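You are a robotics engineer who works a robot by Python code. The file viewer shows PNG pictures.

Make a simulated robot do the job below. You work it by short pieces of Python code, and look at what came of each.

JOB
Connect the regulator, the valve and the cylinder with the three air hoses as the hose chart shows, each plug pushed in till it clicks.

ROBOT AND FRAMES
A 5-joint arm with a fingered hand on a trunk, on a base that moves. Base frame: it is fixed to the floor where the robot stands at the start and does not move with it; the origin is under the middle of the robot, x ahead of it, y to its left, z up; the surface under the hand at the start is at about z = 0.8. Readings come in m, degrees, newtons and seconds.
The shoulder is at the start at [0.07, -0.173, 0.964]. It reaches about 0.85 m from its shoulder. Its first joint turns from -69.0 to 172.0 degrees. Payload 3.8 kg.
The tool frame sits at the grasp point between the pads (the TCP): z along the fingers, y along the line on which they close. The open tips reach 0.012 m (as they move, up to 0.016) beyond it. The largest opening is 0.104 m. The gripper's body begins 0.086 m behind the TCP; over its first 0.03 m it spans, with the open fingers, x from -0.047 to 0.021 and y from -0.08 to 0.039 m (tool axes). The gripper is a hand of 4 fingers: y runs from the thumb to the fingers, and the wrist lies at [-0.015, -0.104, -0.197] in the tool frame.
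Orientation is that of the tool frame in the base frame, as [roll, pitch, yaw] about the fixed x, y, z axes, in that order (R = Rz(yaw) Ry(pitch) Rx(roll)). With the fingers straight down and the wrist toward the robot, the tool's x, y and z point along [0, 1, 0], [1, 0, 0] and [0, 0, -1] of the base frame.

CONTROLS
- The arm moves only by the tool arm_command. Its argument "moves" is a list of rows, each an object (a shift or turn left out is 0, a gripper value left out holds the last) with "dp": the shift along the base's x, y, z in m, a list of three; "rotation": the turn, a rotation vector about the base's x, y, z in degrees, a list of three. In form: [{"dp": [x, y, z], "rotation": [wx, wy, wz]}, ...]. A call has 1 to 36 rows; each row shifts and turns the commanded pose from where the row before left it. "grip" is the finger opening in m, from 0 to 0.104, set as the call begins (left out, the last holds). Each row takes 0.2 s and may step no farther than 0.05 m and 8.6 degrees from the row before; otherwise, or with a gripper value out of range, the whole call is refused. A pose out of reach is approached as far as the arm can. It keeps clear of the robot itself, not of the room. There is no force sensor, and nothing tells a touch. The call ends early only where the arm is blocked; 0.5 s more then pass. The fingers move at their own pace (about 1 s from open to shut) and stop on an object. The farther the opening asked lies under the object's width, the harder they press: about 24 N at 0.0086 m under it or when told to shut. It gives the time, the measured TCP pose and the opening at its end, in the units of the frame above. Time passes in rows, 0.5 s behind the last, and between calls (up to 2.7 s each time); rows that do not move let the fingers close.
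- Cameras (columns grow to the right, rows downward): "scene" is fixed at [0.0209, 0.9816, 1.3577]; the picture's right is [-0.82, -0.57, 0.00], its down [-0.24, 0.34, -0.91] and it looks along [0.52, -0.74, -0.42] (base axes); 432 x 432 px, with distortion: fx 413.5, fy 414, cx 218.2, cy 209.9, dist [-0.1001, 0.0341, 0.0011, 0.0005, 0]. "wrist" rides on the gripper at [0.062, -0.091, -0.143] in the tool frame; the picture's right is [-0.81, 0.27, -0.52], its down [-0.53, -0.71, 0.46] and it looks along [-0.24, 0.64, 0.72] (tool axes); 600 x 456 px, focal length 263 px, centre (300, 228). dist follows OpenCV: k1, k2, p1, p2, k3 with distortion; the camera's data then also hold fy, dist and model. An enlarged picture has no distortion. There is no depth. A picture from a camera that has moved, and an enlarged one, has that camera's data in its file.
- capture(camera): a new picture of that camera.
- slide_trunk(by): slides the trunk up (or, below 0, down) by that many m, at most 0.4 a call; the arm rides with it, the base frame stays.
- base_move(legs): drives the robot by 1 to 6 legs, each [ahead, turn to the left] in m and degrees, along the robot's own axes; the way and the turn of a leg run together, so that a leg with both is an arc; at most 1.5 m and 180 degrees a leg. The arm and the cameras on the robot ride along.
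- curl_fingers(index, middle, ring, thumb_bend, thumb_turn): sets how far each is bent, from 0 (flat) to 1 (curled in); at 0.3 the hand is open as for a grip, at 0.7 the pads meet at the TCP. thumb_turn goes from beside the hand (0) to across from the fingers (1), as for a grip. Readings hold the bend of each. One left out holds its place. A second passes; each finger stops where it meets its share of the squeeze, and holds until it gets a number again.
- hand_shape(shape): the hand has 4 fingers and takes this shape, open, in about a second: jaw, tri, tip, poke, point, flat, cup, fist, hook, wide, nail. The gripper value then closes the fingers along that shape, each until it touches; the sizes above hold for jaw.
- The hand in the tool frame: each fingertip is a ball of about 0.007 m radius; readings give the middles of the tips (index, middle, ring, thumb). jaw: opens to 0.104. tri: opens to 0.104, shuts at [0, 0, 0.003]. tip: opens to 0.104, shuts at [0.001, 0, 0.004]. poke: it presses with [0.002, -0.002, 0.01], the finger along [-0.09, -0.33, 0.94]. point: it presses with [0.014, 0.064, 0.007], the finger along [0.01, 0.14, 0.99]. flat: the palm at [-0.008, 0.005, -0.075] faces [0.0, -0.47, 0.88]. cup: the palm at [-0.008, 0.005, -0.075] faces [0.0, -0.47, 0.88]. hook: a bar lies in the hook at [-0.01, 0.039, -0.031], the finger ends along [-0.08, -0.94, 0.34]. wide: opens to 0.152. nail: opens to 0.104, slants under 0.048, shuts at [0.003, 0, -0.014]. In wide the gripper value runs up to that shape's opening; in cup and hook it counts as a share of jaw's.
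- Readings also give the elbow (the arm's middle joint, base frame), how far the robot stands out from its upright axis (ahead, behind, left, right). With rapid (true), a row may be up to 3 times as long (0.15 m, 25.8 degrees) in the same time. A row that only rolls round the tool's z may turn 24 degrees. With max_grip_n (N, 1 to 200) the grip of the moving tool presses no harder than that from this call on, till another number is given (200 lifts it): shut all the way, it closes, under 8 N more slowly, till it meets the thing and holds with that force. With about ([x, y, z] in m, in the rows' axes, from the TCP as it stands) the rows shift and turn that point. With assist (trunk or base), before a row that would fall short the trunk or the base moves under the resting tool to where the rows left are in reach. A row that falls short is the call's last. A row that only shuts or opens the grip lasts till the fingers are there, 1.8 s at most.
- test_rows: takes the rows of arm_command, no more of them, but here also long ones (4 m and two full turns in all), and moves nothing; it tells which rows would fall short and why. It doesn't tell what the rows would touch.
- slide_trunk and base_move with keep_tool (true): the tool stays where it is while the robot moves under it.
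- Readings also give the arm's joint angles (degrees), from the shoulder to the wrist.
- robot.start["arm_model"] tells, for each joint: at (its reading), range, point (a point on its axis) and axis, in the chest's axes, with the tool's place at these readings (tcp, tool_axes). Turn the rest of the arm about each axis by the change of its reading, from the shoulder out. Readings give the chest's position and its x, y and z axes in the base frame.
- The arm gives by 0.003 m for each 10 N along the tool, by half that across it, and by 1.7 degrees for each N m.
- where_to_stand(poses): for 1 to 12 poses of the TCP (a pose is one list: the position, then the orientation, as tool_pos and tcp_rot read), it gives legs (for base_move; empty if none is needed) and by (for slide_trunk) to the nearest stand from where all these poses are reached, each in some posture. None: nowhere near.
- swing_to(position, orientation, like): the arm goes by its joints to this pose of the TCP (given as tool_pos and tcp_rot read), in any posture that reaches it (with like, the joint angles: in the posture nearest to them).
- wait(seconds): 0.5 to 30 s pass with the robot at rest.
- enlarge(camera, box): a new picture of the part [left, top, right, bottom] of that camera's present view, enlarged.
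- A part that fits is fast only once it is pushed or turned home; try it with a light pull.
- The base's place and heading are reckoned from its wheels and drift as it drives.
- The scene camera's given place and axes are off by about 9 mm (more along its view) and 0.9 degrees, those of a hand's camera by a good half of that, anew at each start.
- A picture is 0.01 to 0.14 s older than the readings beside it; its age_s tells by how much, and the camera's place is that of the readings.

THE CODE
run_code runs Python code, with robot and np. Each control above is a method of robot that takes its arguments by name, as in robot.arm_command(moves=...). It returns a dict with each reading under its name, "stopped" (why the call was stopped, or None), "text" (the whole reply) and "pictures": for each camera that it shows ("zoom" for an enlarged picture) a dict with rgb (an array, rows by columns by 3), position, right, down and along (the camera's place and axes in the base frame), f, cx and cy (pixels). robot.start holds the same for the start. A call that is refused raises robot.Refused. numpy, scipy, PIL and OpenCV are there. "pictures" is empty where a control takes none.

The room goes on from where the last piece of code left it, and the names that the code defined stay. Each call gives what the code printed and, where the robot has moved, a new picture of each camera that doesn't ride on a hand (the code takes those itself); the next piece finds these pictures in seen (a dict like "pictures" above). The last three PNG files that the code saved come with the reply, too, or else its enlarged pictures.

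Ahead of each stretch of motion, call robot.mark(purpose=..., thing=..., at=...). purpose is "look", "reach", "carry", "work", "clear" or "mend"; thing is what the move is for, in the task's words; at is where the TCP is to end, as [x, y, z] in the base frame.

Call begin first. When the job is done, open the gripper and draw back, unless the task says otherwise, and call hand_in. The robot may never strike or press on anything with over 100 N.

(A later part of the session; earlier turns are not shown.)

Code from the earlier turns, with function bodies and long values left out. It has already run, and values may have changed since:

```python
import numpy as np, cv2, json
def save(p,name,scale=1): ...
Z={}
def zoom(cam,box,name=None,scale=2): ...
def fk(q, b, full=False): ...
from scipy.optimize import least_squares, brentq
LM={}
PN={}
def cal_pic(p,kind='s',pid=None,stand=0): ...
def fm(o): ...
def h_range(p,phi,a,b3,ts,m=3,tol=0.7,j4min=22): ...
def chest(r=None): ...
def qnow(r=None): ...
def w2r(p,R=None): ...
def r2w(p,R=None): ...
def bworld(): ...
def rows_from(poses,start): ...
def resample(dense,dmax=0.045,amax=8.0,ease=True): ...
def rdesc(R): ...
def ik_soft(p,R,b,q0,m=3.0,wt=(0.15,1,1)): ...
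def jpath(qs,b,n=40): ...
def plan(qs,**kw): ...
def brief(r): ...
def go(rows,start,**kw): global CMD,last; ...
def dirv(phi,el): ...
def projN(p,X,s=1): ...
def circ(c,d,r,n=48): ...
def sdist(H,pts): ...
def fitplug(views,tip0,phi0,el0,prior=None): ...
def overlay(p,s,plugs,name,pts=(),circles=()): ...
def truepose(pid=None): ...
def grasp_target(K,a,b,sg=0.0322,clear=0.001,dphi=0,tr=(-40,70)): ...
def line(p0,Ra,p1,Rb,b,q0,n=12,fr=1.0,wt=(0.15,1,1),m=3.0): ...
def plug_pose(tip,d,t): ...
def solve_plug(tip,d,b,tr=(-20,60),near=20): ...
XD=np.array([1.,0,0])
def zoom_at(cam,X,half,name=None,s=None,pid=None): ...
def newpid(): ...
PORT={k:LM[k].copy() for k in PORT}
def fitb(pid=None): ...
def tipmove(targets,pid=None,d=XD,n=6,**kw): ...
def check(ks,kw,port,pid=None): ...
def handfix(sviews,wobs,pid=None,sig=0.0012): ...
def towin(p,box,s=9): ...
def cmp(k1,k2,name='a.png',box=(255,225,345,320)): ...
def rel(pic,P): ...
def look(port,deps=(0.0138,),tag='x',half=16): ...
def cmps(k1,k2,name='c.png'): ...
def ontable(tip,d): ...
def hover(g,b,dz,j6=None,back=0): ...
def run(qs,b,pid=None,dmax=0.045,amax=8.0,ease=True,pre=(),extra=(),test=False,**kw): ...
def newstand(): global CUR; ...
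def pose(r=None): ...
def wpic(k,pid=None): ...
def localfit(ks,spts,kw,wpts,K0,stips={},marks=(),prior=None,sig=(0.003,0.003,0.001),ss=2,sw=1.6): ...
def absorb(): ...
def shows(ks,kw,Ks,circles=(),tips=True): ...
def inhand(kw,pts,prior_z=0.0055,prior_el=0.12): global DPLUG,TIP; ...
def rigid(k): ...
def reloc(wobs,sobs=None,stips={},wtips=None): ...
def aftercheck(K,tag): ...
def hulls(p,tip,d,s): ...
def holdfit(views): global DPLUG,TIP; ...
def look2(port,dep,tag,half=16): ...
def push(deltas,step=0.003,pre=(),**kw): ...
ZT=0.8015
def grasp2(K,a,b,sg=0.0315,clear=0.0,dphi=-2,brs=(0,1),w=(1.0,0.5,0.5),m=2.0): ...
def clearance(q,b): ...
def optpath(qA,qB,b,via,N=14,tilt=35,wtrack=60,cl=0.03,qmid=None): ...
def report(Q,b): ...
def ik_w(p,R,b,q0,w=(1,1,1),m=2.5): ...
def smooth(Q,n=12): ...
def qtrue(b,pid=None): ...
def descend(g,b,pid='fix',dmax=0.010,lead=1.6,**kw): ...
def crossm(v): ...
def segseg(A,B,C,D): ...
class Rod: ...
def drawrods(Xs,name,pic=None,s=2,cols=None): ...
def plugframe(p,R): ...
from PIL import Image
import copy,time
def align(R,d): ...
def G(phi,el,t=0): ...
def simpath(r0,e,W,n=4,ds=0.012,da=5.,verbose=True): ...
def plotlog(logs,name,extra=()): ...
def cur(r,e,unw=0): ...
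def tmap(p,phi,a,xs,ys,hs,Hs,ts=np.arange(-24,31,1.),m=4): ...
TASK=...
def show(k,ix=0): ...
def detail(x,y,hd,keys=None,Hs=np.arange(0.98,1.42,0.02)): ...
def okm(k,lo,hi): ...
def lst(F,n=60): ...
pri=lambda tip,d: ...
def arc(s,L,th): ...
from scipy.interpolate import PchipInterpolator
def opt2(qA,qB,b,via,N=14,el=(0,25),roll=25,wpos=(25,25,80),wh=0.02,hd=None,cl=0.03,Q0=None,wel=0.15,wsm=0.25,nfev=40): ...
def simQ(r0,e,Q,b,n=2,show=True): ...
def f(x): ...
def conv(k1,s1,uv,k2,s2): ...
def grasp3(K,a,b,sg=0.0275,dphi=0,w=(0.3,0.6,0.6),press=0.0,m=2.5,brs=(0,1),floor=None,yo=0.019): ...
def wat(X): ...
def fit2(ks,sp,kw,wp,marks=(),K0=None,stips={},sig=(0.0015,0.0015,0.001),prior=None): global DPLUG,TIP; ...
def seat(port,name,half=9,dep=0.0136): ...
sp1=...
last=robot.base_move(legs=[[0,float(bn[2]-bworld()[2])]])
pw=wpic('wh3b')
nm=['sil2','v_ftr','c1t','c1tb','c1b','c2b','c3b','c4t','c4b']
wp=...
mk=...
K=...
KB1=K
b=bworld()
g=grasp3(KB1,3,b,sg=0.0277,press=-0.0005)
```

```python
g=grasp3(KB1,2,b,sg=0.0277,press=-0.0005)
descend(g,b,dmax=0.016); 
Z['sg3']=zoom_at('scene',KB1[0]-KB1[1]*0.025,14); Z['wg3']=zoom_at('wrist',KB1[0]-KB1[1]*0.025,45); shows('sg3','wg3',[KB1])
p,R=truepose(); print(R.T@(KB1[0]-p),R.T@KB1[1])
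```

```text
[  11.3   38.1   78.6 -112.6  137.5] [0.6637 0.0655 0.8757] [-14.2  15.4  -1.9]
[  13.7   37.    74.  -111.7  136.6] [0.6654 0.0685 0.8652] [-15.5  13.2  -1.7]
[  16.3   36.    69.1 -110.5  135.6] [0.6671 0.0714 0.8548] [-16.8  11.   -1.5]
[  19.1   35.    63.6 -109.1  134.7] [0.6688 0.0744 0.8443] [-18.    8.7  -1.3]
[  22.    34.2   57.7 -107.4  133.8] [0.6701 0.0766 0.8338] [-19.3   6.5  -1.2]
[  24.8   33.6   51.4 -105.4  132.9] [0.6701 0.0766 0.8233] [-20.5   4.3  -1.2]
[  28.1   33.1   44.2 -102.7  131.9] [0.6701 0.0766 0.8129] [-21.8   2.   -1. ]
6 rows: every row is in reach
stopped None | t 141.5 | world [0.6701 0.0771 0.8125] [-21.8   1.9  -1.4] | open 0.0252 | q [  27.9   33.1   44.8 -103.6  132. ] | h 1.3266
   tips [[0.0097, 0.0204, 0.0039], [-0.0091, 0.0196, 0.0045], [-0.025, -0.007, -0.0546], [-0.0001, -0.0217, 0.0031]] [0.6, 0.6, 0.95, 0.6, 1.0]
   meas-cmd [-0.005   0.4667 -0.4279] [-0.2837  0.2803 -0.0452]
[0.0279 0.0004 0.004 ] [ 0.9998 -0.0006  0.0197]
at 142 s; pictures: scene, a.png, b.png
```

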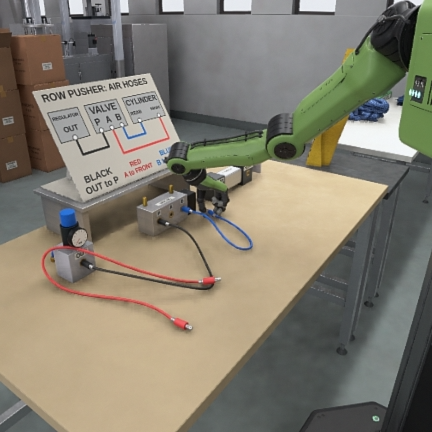

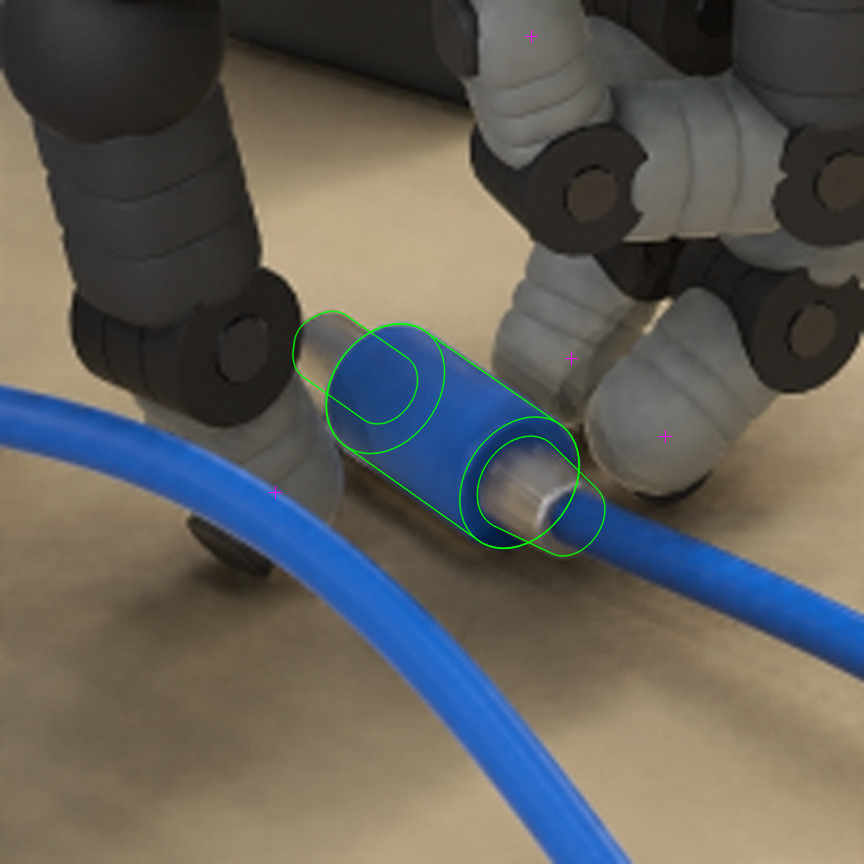

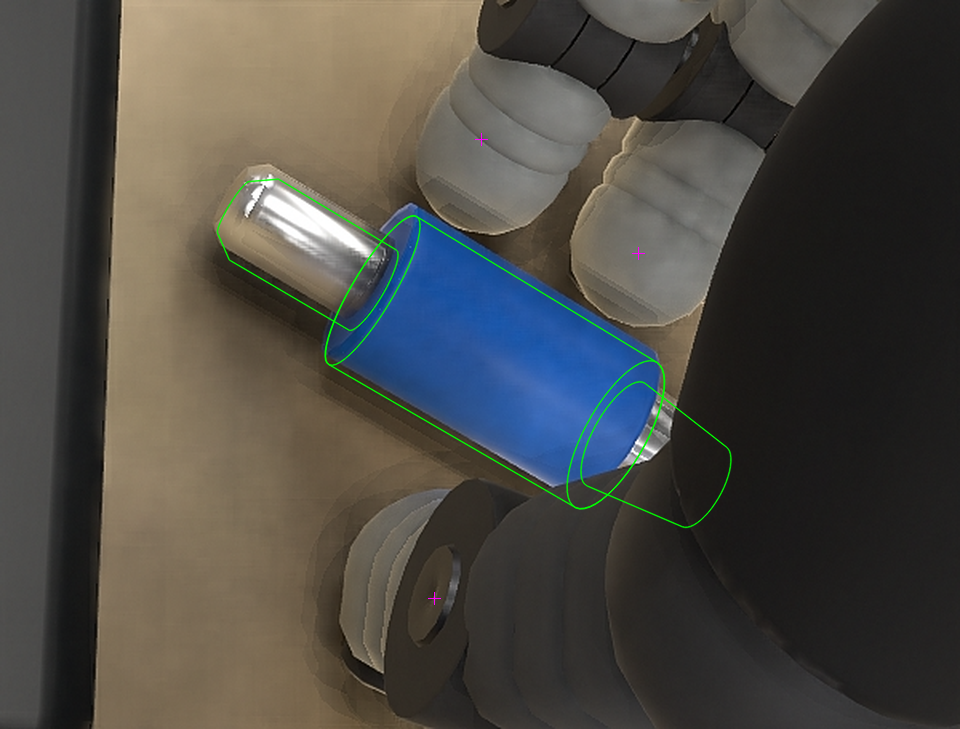

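```python
def tippath(W,b,n=16,t0=None):
    """W rows: tip xyz, heading, elevation"""
    W=np.array(W,float); s=np.r_[0,np.cumsum(np.linalg.norm(np.diff(W[:,:3],axis=0),axis=1))]; F=PchipInterpolator(s,W); qs=[]; t=t0
    for w in F(np.linspace(0,s[-1],n)):
        o=solve_plug(w[:3],dirv(w[3],w[4]),b,tr=(t-14,t+14),near=t); t=o[0]; qs.append(o[1])
    return qs
TIP=np.array([0.0279,-0.0012,0.0042]); DPLUG=np.array([1.,0,0.01]); DPLUG/=np.linalg.norm(DPLUG)
p,R=truepose(); b=bworld(); tip=p+R@TIP-[0,0,0.001]; d=R@DPLUG
W=[[*tip,-21.8,1.3],[0.694,0.058,0.826,-20,4],[0.700,0.01,0.841,-10,4],[*(PORT['REAR']-XD*0.0075),1.5,2]]
Q=tippath(W,b,t0=-1); report(Q[::3],b)
go([{'dp':[0,0,-0.001]},{'dp':[0,0,0]},{'dp':[0,0,0]}],pose(),grip=0.0,max_grip_n=9)
Z['wc3']=zoom_at('wrist',KB1[0]-KB1[1]*0.025,45)
if 0.008<last['opening']<0.016:
    robot.mark(purpose='carry',thing='blue hose plug to cylinder port REAR',at=wat(fk(Q[-1],b)[0]))
    run(Q,b,dmax=0.02,amax=4.5)
    look2('REAR',-0.0075,'R1',half=11)
    p,R=truepose(); overlay(wpic('wR1'),1.6,[(p+R@TIP,R@DPLUG)],'b.png')
    Z['wR1b']=zoom('wrist',[100,90,400,318]); pw=wpic('wR1b'); overlay(pw,1.6,[],'c.png',pts=[LM[n] for n in nm]); print({n:projN(pw,LM[n],1.6)[0].round(0) for n in nm})
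```

```text
[  28.   33.   44. -102.  132.] [0.67  0.077 0.812] [-22.   2.  -1.] elbow [0.43 0.11 1.09] clear -0.003
[  23.   35.   54. -107.  132.] [0.667 0.064 0.83 ] [-20.   5.  -3.] elbow [0.42 0.08 1.08] clear 0.014
[  19.   37.   58. -107.  128.] [0.669 0.041 0.839] [-15.   5.  -5.] elbow [0.41 0.06 1.08] clear 0.023
[  16.   40.   61. -105.  124.] [0.672 0.014 0.843] [-10.   5.  -7.] elbow [0.41 0.04 1.08] clear 0.026
[  12.   42.   62. -101.  120.] [ 0.678 -0.012  0.844] [-4.  4. -9.] elbow [0.4  0.02 1.09] clear 0.026
[ 10.  44.  62. -97. 115.] [ 0.685 -0.037  0.844] [  2.   3. -10.] elbow [0.4  0.01 1.09] clear 0.014
stopped None | t 142.6 | world [0.6711 0.078  0.8139] [-21.8   1.9  -1.2] | open 0.0098 | q [  28.1   33.1   44.3 -103.2  132. ] | h 1.3266
   tips [[0.0087, 0.0086, 0.0036], [-0.0086, 0.0109, 0.0037], [-0.0239, -0.0073, -0.0563], [-0.0006, -0.0159, 0.0037]] [0.67, 0.67, 0.95, 0.65, 1.0]
   meas-cmd [1.0352 0.9589 2.402 ] [ 0.1862 -0.0551  0.0295]
8 rows: every row is in reach
stopped None | t 144.7 | world [ 0.6861 -0.0381  0.8424] [  1.4   2.8 -10.6] | open 0.008 | q [  9.5  44.1  62.  -97.1 115.4] | h 1.3266
   tips [[0.0092, 0.0108, 0.0053], [-0.0085, 0.0117, 0.0027], [-0.0257, -0.0038, -0.0663], [0.0008, -0.0147, 0.0035]] [0.66, 0.68, 1.0, 0.65, 1.0]
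   meas-cmd [ 0.843  -0.6899 -1.8403] [-0.2893 -0.2478 -0.2491]
by readings tip-port [-6.3768 -0.9057 -1.5515]
{'sil2': array([ 4665., -3341.]), 'v_ftr': array([-912., 3707.]), 'c1t': array([516., 513.]), 'c1tb': array([154., 302.]), 'c1b': array([356., 712.]), 'c2b': array([462., 509.]), 'c3b': array([572., 299.]), 'c4t': array([708.,  82.]), 'c4b': array([608., 230.])}
at 147 s; pictures: scene, a.png, b.png, c.png
```

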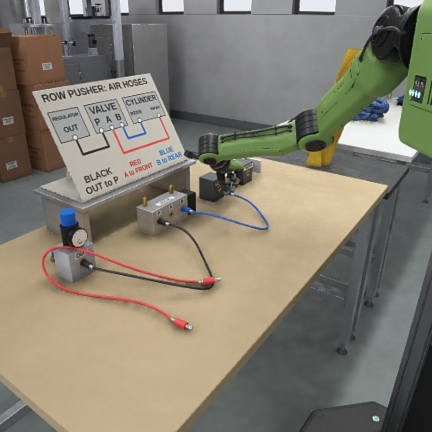

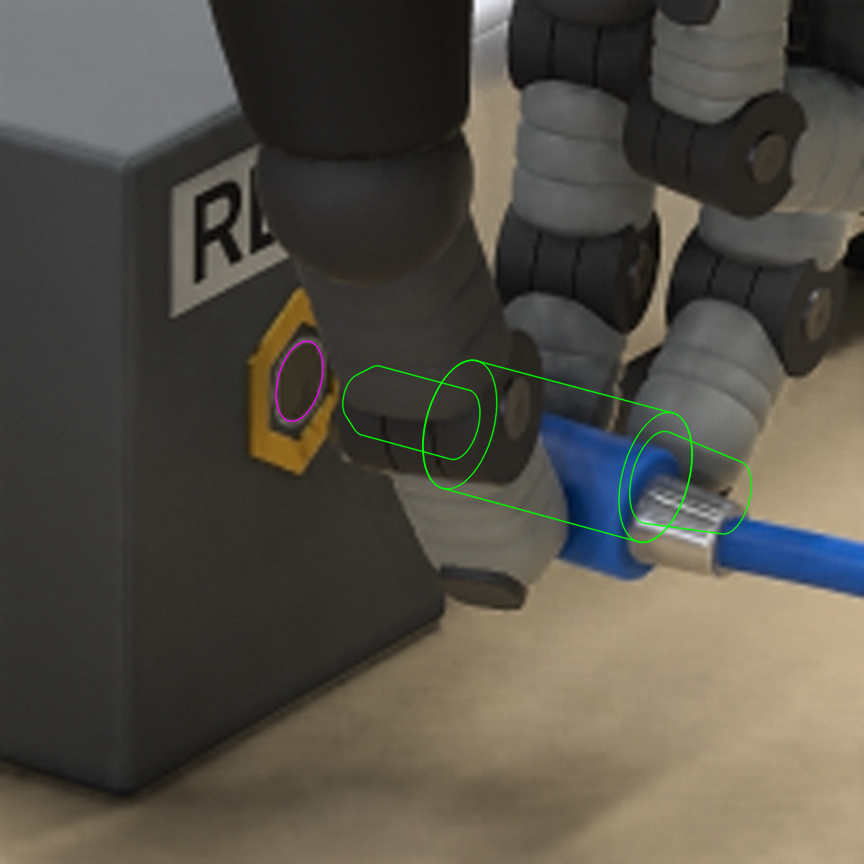

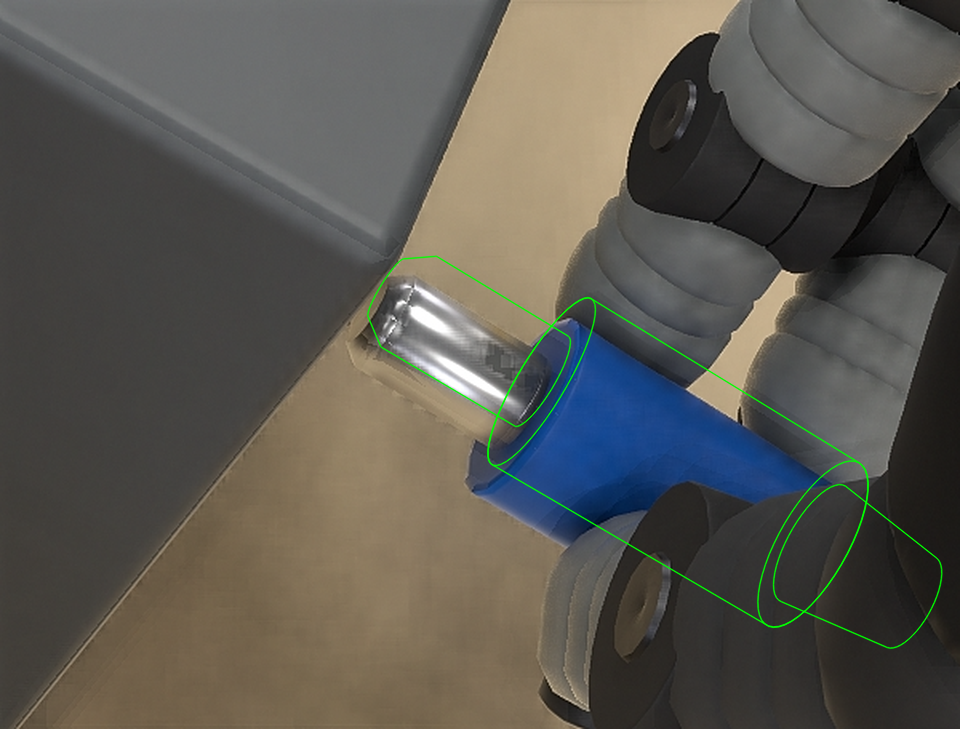

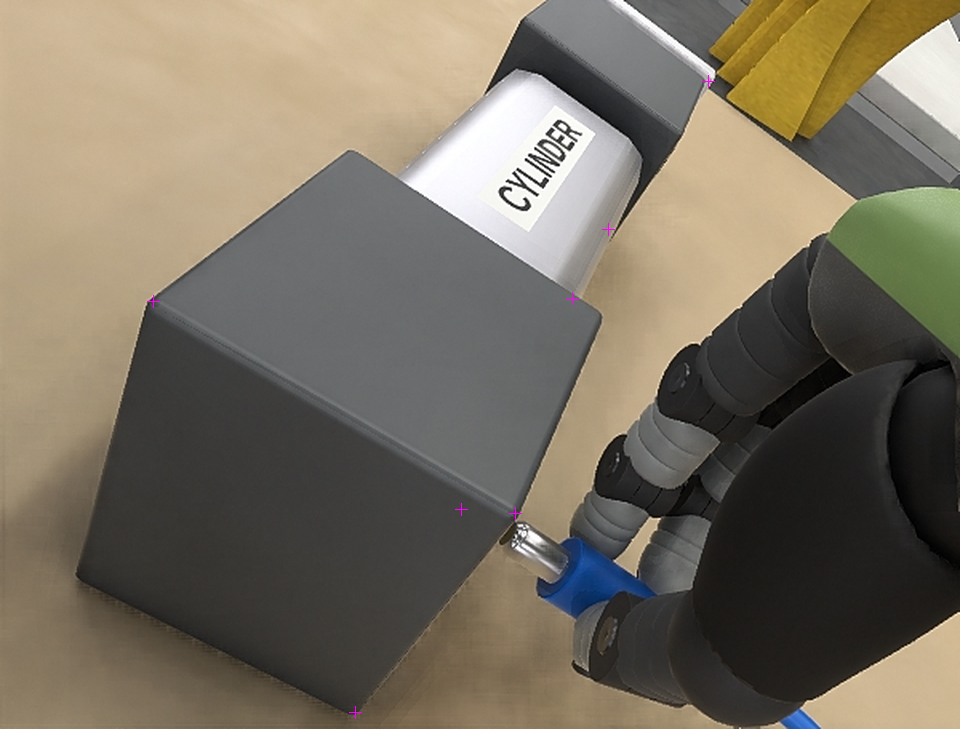

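```python
p,R=truepose()
Z['sR2']=zoom_at('scene',p-XD*0.003,11,'a.png'); Z['wR2']=zoom_at('wrist',p+XD*0.013,36,'b.png'); Z['wR2b']=zoom('wrist',[100,90,400,318],'c.png',1.6)
```

```text
at 148 s; pictures: a.png, b.png, c.png
```

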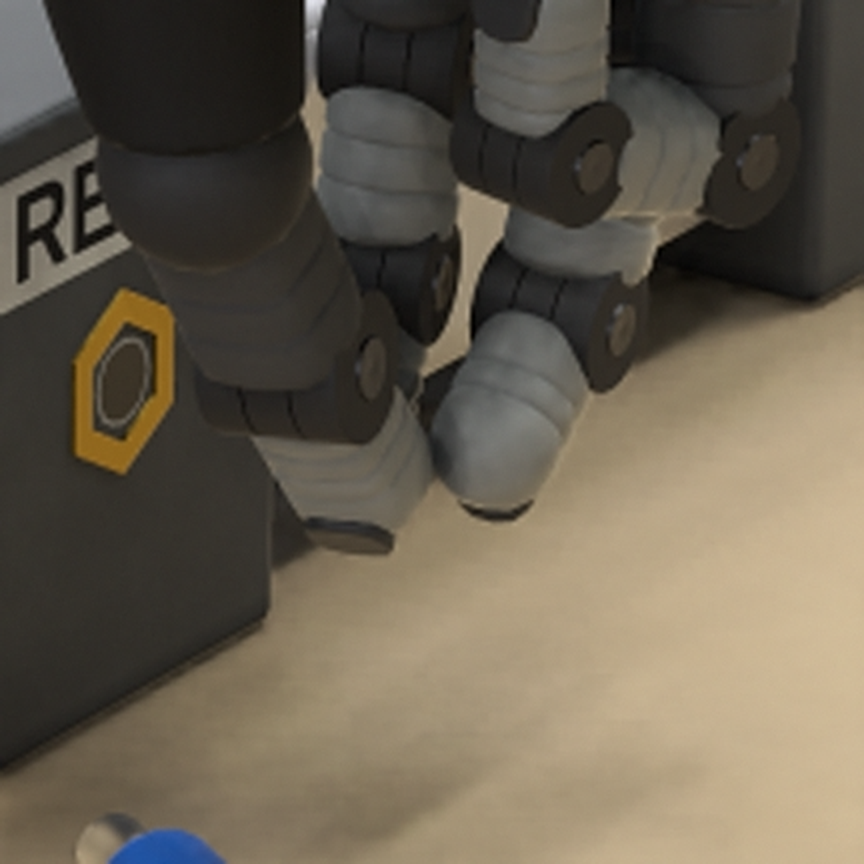

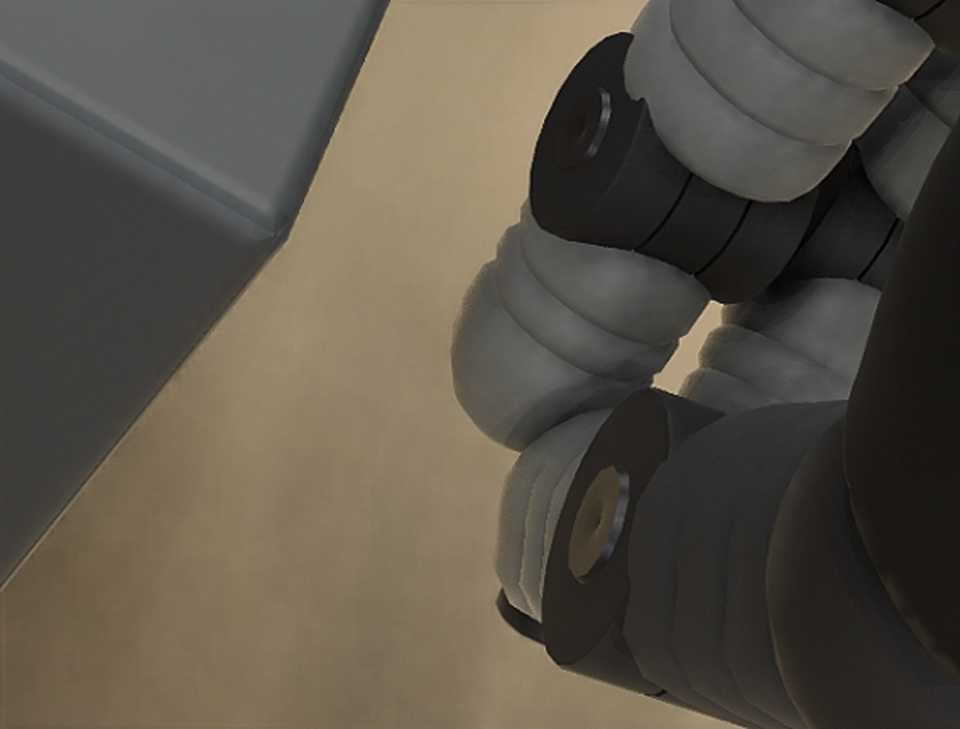

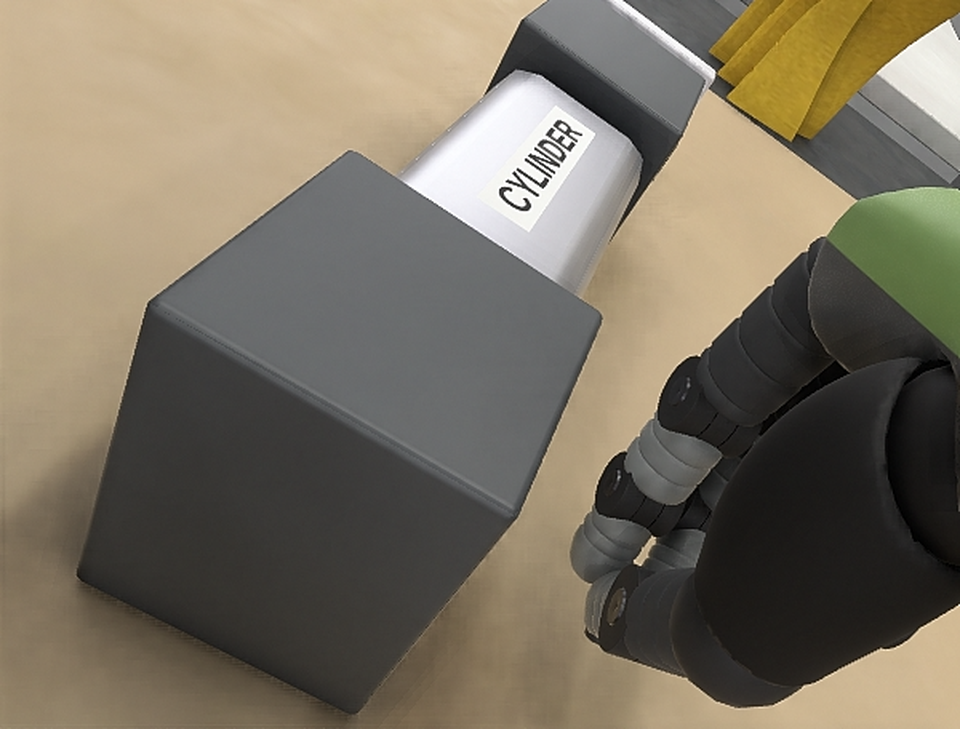

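```python
sp=dict(body=[(560,416),(610,431),(650,442),(570,564),(610,577)],rear=[(679,465),(630,580),(665,448)],fer=[(690,482),(730,497),(660,566),(710,573)])
wp=dict(body=[(610,343),(700,399),(800,464),(500,506),(560,540)],front=[(465,480),(472,446),(570,318),(550,330),(582,340),(530,455)],nip=[(415,276),(470,305),(520,335),(350,352),(400,395),(460,433),(352,325)])
K=fit2('sR1',sp,'wR1',wp,[('wR1b',LM['c1t'],(516,514),3),('wR1b',LM['c1tb'],(150,303),3),('wR1b',LM['c1b'],(355,714),3)])
print((K[0]-PORT['REAR'])*1000)
save(Z['wc3'],'b.png',1.6)
zoom('scene',[180,170,290,280],'c.png',2);
```

```text
tip [ 0.7145 -0.0346  0.8393] phi,el [3.6883 4.9554] hand fix mm [-0.1845 -0.6395 -0.2073] 
 sd [0.29 0.75 0.69 1.35 1.08 0.27 0.56 0.55] rms 0.89 max 2.3
TIP [ 0.0285 -0.0042  0.0035] D [ 0.9985 -0.0327 -0.0442] at TCP [ 0.     -0.0033  0.0048]
[-6.05    1.5458 -1.6139]
at 148 s; pictures: a.png, b.png, c.png
```

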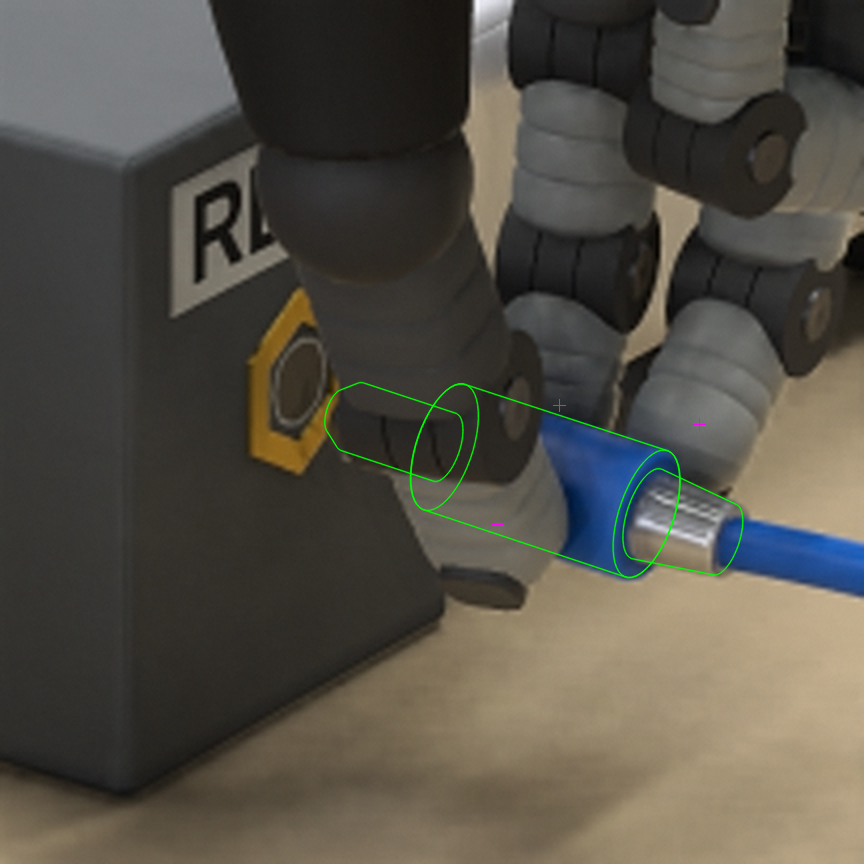

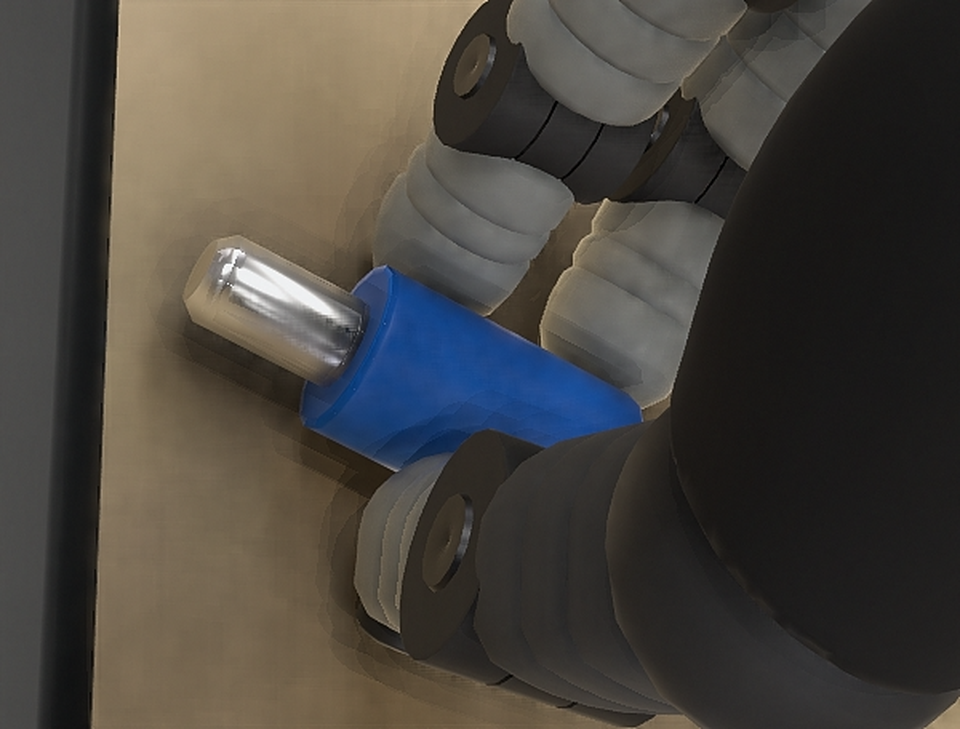

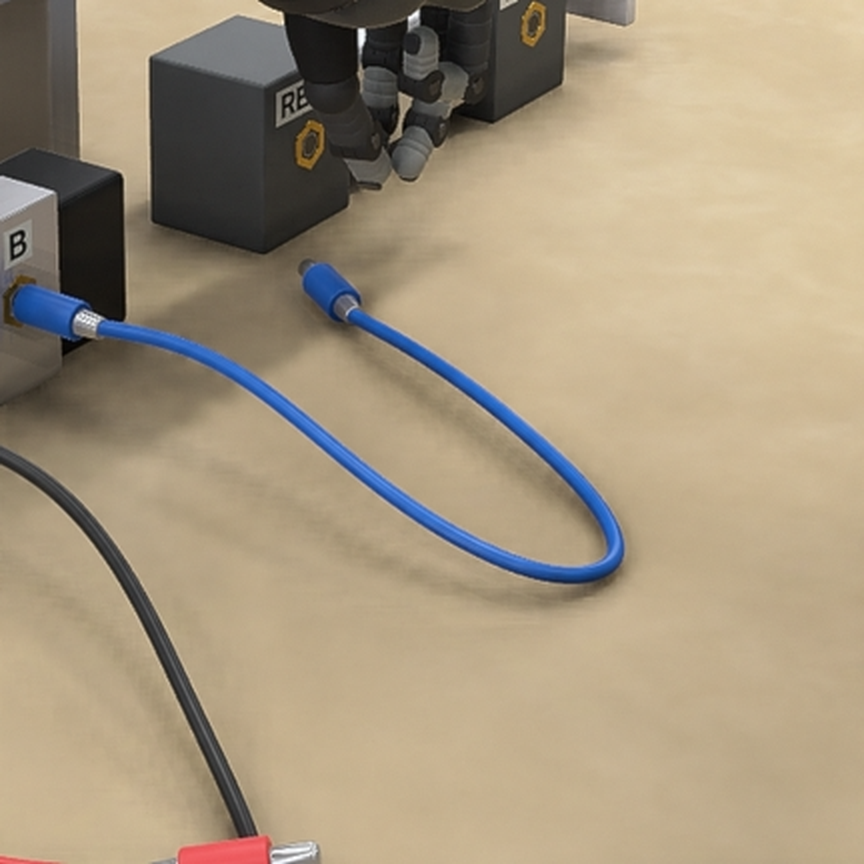

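```python
X=np.array([0.675,0.025,0.809])
Z['sb2']=zoom_at('scene',X,11,'a.png'); Z['wb2']=zoom_at('wrist',X,45,'b.png')
```

```text
at 148 s; pictures: a.png, b.png
```

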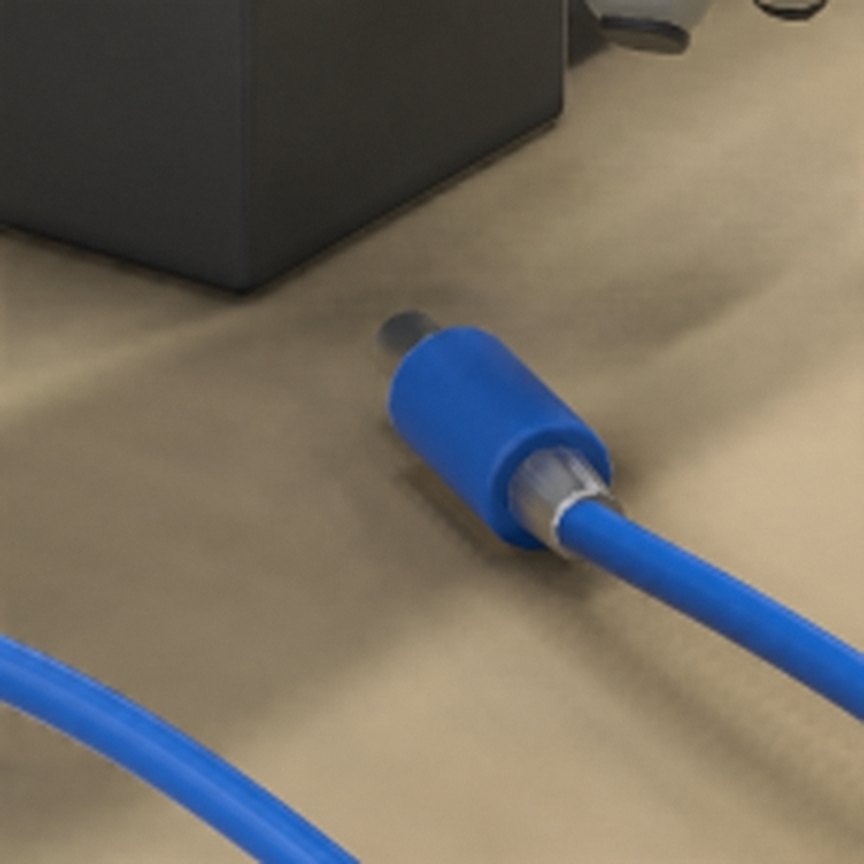

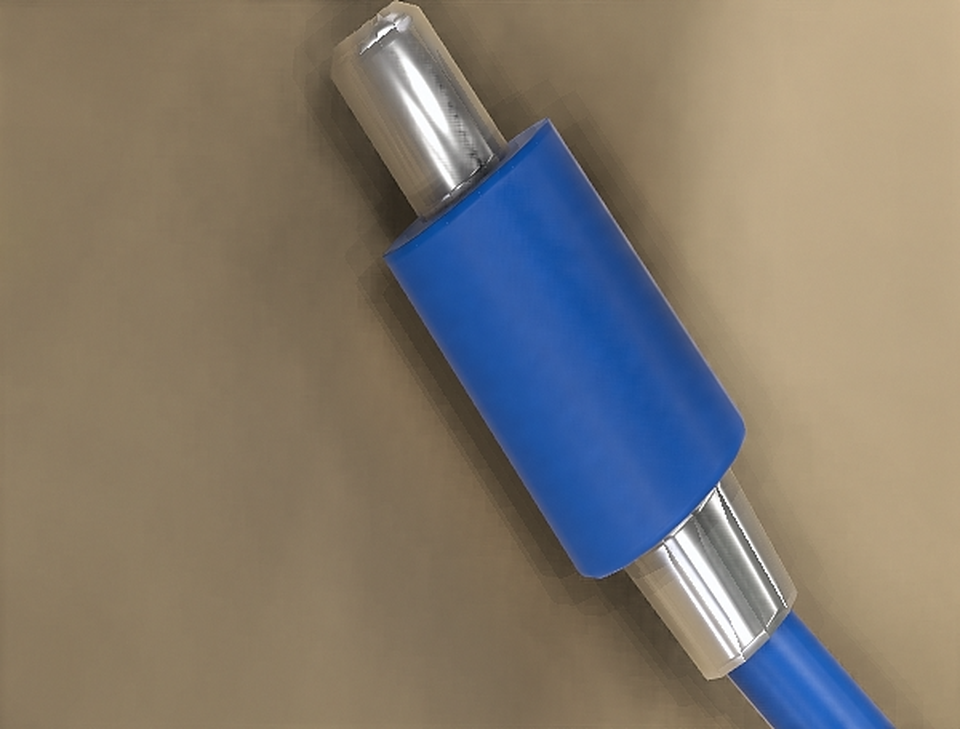

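```python
sp2=dict(body=[(520,362),(570,408),(430,466),(480,516)],front=[(388,400),(410,350),(460,326)],rear=[(613,470),(530,549),(595,432)],nip=[(377,340),(405,311),(430,316)],fer=[(570,561),(623,510)])
wp2=dict(body=[(590,186),(650,280),(720,386),(420,315),(480,411),(550,525)],front=[(385,256),(547,119),(410,222),(510,140)],rear=[(745,432),(590,577),(680,522)],nip=[(333,60),(360,22),(405,3),(460,72),(380,155)],fer=[(760,522),(797,598),(670,627),(710,679)])
mk=[(LM[n],conv('wR2b',1.6,uv,'wb2',1.6),3*Z['wb2']['f']/Z['wR2b']['f']) for n,uv in dict(c1t=(516,515),c1tb=(150,303),c1b=(355,715)).items()]
KB1=localfit('sb2',sp2,'wb2',wp2,(np.array([0.70,0.005,0.81]),dirv(-35,1)),marks=mk,prior=lambda tip,d:[(tip[2]-d[2]*0.0393-ZT-0.0071)/0.0008],sig=(0.002,0.002,0.001))
FIXR=PN['fix'].copy()
from scipy.ndimage import map_coordinates
def colmask(rgb,col):
    a=rgb.astype(float); r,g_,b_=a[...,0],a[...,1],a[...,2]; s=a.sum(-1)+30
    return ((b_-r)/s-0.13)/0.13 if col=='blue' else ((r-np.maximum(g_,b_))/s-0.2)/0.12
def tipsolid():
    p,R=truepose(); f=np.array(last['fingertips'])[3]
    # thumb: tip ball, distal joint, proximal link
    return [(p+R@f,0.0095),(p+R@(f+[0,-0.006,-0.008]),0.0105),(p+R@(f+[0,-0.011,-0.015]),0.0125),(p+R@(f+[0,-0.014,-0.026]),0.0125),(p+R@(f+[0,-0.017,-0.038]),0.0135),(p+R@(f+[0,-0.02,-0.05]),0.016),(p+R@(f+[0,-0.02,-0.07]),0.021)]
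def edgepts(pic,s,K,col,rng_mm,occ,rear=True):
    M=cv2.GaussianBlur(colmask(pic['rgb'],col),(0,0),0.8); H=hulls(pic,K[0],K[1],s)['body']; mm=((K[0]-pic['position'])@pic['along'])/pic['f']/s*1000
    c=H.mean(0); out=[]; L=np.r_[0,np.cumsum(np.linalg.norm(np.diff(np.vstack([H,H[:1]]),axis=0),axis=1))]; Hc=np.vstack([H,H[:1]])
    O=[(projN(pic,X,s)[0],r*pic['f']*s/((X-pic['position'])@pic['along'])) for X,r in occ]
    Hn=hulls(pic,K[0],K[1],s)
    for l in np.arange(0,L[-1],0.8/mm):
        i=np.searchsorted(L,l,side='right')-1; e=Hc[i+1]-Hc[i]; e/=np.linalg.norm(e); u=Hc[i]+e*(l-L[i]); n=np.array([e[1],-e[0]]); n*=np.sign(n@(u-c))
        ts=np.arange(-rng_mm-0.8,rng_mm+0.8,0.05)/mm; P=u+ts[:,None]*n
        v=map_coordinates(M,[P[:,1]/s-0.5,P[:,0]/s-0.5],order=1,cval=np.nan)
        if np.isnan(v).any(): continue
        k=[j for j in range(16,len(ts)-16) if v[j]>0>=v[j+1] and (v[j-15:j]>0).all() and (v[j+2:j+16]<0).all()]
        if not k: continue
        j=min(k,key=lambda j:abs(ts[j])); w=P[j]
        if any(np.linalg.norm(w-o)<r for o,r in O): continue
        if min(sdist(Hn['nip'],w[None])[0],sdist(Hn['fer'],w[None])[0])*mm<1.0: continue
        out.append(w)
    return np.array(out).reshape(-1,2)
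def autofit(ks,kw,K0,col,pid='fix',draw=True,py=-0.0025):
    ps=cal_pic(Z[ks]); pw=wpic(kw,pid); p,R=truepose(pid); occ=tipsolid(); K=K0; d0=K0[1]
    x0=np.r_[K0[0]*1000,np.degrees(np.arctan2(d0[1],d0[0])),np.degrees(np.arcsin(d0[2]))]; x=x0.copy()
    for rng in (4.0,2.0,1.0,0.7):
        E=[edgepts(ps,2,K,col,rng,occ),edgepts(pw,1.6,K,col,rng,occ)]
        def f(x):
            tip=x[:3]/1000; d=dirv(x[3],x[4]); r=list((x-x0)/[2.5,3,3,5,5])
            c=R.T@(tip-d*0.028-p); r.append((c[1]-py)/0.001)
            for pic,s,e in ((ps,2,E[0]),(pw,1.6,E[1])):
                if len(e): mm=((tip-pic['position'])@pic['along'])/pic['f']/s*1000; r+=list((sdist(hulls(pic,tip,d,s)['body'],e)*mm-0.1)/0.4)
            return np.array(r)
        sol=least_squares(f,x,loss='soft_l1'); x=sol.x; K=(x[:3]/1000,dirv(x[3],x[4]))
    rms=np.sqrt((sol.fun[6:]**2).mean())*0.4; print('auto tip',K[0],'phi,el',x[3:].round(1),'n',len(E[0]),len(E[1]),'rms',rms.round(2),'TIP',R.T@(K[0]-p),'D',R.T@K[1])
    if draw:
        for pic,s,e,name in ((ps,2,E[0],'a.png'),(pw,1.6,E[1],'b.png')):
            overlay(pic,s,[K],name); im=np.array(Image.open(name))
            for w in e: cv2.circle(im,(int(w[0]),int(w[1])),3,(255,255,0),-1)
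            Image.fromarray(im).save(name)
    return K,(len(E[0])>=8 and len(E[1])>=15 and rms<0.4)
p,R=truepose('fix'); t0=time.time()
K,ok=autofit('sR1','wR1',(p+R@np.array([0.0279,-0.0012,0.0042]),R@np.array([1.,0,0])),'blue'); print(ok,(K[0]-PORT['REAR'])*1000,time.time()-t0)
```

```text
tip [0.6921 0.0081 0.8095] phi,el [-31.4441   1.2993] hand fix mm [-0.1473 -1.2963 -0.8811] 
 sd [0.32 0.48 0.33 0.37 0.51 0.26 0.58 0.67] rms 0.77 max 2.8
auto tip [ 0.7143 -0.0364  0.838 ] phi,el [-0.5  2.3] n 31 34 rms 0.1 TIP [ 0.0281 -0.0032  0.0043] D [0.9994 0.0308 0.0152]
True [-6.3154 -0.2901 -2.9203] 2.441107749938965
at 148 s; pictures: a.png, b.png
```

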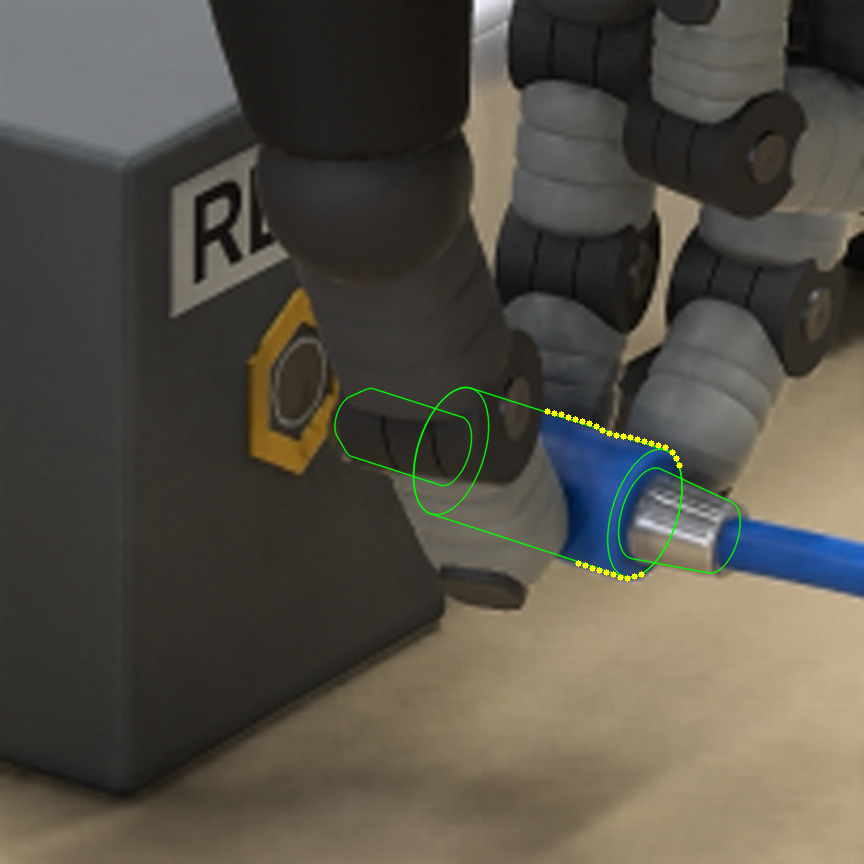

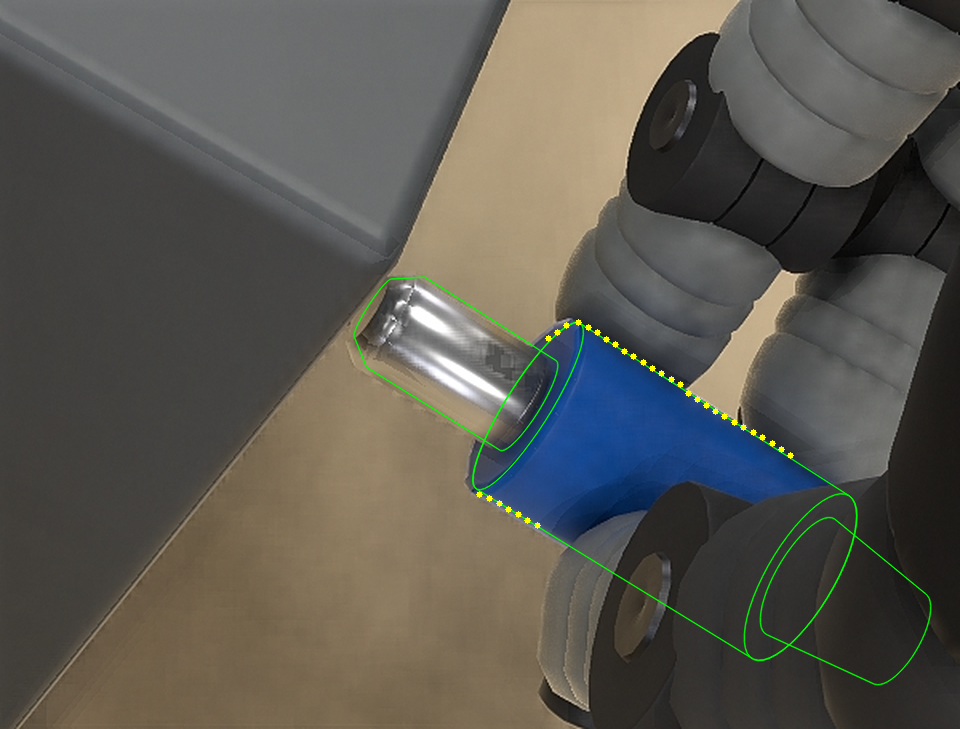

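```python
def autofit(ks,kw,T0,D0,col,pid='fix',draw=True,hs=0.0009,dy=0.0):
    """in-hand tip and direction plus the hand's offset; returns the plug in the world"""
    ps=cal_pic(Z[ks]); pw=wpic(kw,pid); p,R=truepose(pid); occ=tipsolid(); F=np.array(last['fingertips']); yc=0.5*(-0.0015+(F[0,1]+F[1,1])/4+F[3,1]/2)
    x0=np.r_[np.array(T0)*1000,D0[1]*57.3,D0[2]*57.3,0,0,0]; x=x0.copy()
    def un(x):
        D=np.array([1,x[3]/57.3,x[4]/57.3]); D/=np.linalg.norm(D); return x[:3]/1000,D,x[5:]/1000
    for rng in (4.0,2.0,1.0,0.7):
        T,D,dl=un(x); E=[edgepts(ps,2,(p+dl+R@T,R@D),col,rng,[(X+dl,r) for X,r in occ]),edgepts(pw,1.6,(p+R@T,R@D),col,rng,occ)]
        def f(x):
            T,D,dl=un(x); c=T-D*T[0]/D[0]; r=[(x[0]-x0[0])/2,(c[1]-yc)/0.0006,(c[2]-0.0055)/0.003,(x[3]-dy)/2,(x[4]+2)/4]+list(dl/hs)
            for pic,s,e,o,sg in ((ps,2,E[0],dl,0.7),(pw,1.6,E[1],0*dl,0.4)):
                if len(e): tip=p+o+R@T; mm=((tip-pic['position'])@pic['along'])/pic['f']/s*1000; r+=list((sdist(hulls(pic,tip,R@D,s)['body'],e)*mm-0.1)/sg)
            return np.array(r)
        sol=least_squares(f,x,loss='soft_l1'); x=sol.x
    T,D,dl=un(x); K=(p+dl+R@T,R@D); rms=np.sqrt((sol.fun[8:]**2).mean())
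    print('auto: n',len(E[0]),len(E[1]),'rms',rms.round(2),'TIP',T,'D',D,'centre',T-D*T[0]/D[0],'hand',dl*1000,'priors',sol.fun[:8].round(1))
    if draw:
        for pic,s,e,name,o in ((ps,2,E[0],'a.png',dl),(pw,1.6,E[1],'b.png',0*dl)):
            overlay(pic,s,[(p+o+R@T,R@D)],name); im=np.array(Image.open(name))
            for w in e: cv2.circle(im,(int(w[0]),int(w[1])),3,(255,255,0),-1)
            Image.fromarray(im).save(name)
    return K,T,D,dl,(len(E[1])>=15 and rms<0.9)
K,T,D,dl,ok=autofit('sR1','wR1',[0.028,-0.0015,0.005],[1,0,0],'blue',dy=1); print(ok,(K[0]-PORT['REAR'])*1000)
c=KB1[0]-KB1[1]*0.0275
TASK['b1']=(tuple(c+[0,0,0.004]),-31.4,2); TASK['R0']=((0.685,-0.036,0.845),-2,1); TASK['R']=((0.710,-0.036,0.845),-2,1)
b=bworld()
for hd in (34,37,40,43.3): detail(b[0],b[1],hd,['b1','R0','R'],np.arange(1.265,1.42,0.02))
```

```text
auto: n 29 35 rms 0.23 TIP [ 0.0273 -0.0022  0.0062] D [ 0.9999  0.003  -0.0112] centre [ 0.     -0.0023  0.0065] hand [-0.0314 -0.3465  0.8857] priors [-0.3 -1.1  0.3 -0.4  0.3 -0.  -0.4  1. ]
True [-7.0497 -1.9717 -3.7213]
stand 0.01765263318154254 0.2075406919771922 34
     126 128 130 132 134 136 138 140
b1     .   4   4   5   7   9   .   .
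R0    -1   0   1   2   3   4   6   7
R      2   3   4   5   6   8  10   .
stand 0.01765263318154254 0.2075406919771922 37
     126 128 130 132 134 136 138 140
b1     .   0   1   2   4   .   .   .
R0    -5  -4  -3  -2   0   1   2   4
R     -2  -1   0   1   3   4   7   .
stand 0.01765263318154254 0.2075406919771922 40
     126 128 130 132 134 136 138 140
b1     .  -3  -2  -1   1   .   .   .
R0    -9  -8  -7  -5  -4  -2  -1   1
R     -6  -5  -4  -2  -1   1   3   .
stand 0.01765263318154254 0.2075406919771922 43.3
     126 128 130 132 134 136 138 140
b1     .  -7  -5  -4  -1   .   .   .
R0   -13 -12 -11  -9  -8  -6  -4  -2
R    -10  -9  -8  -6  -5  -3   0   .
at 148 s; pictures: a.png, b.png
```

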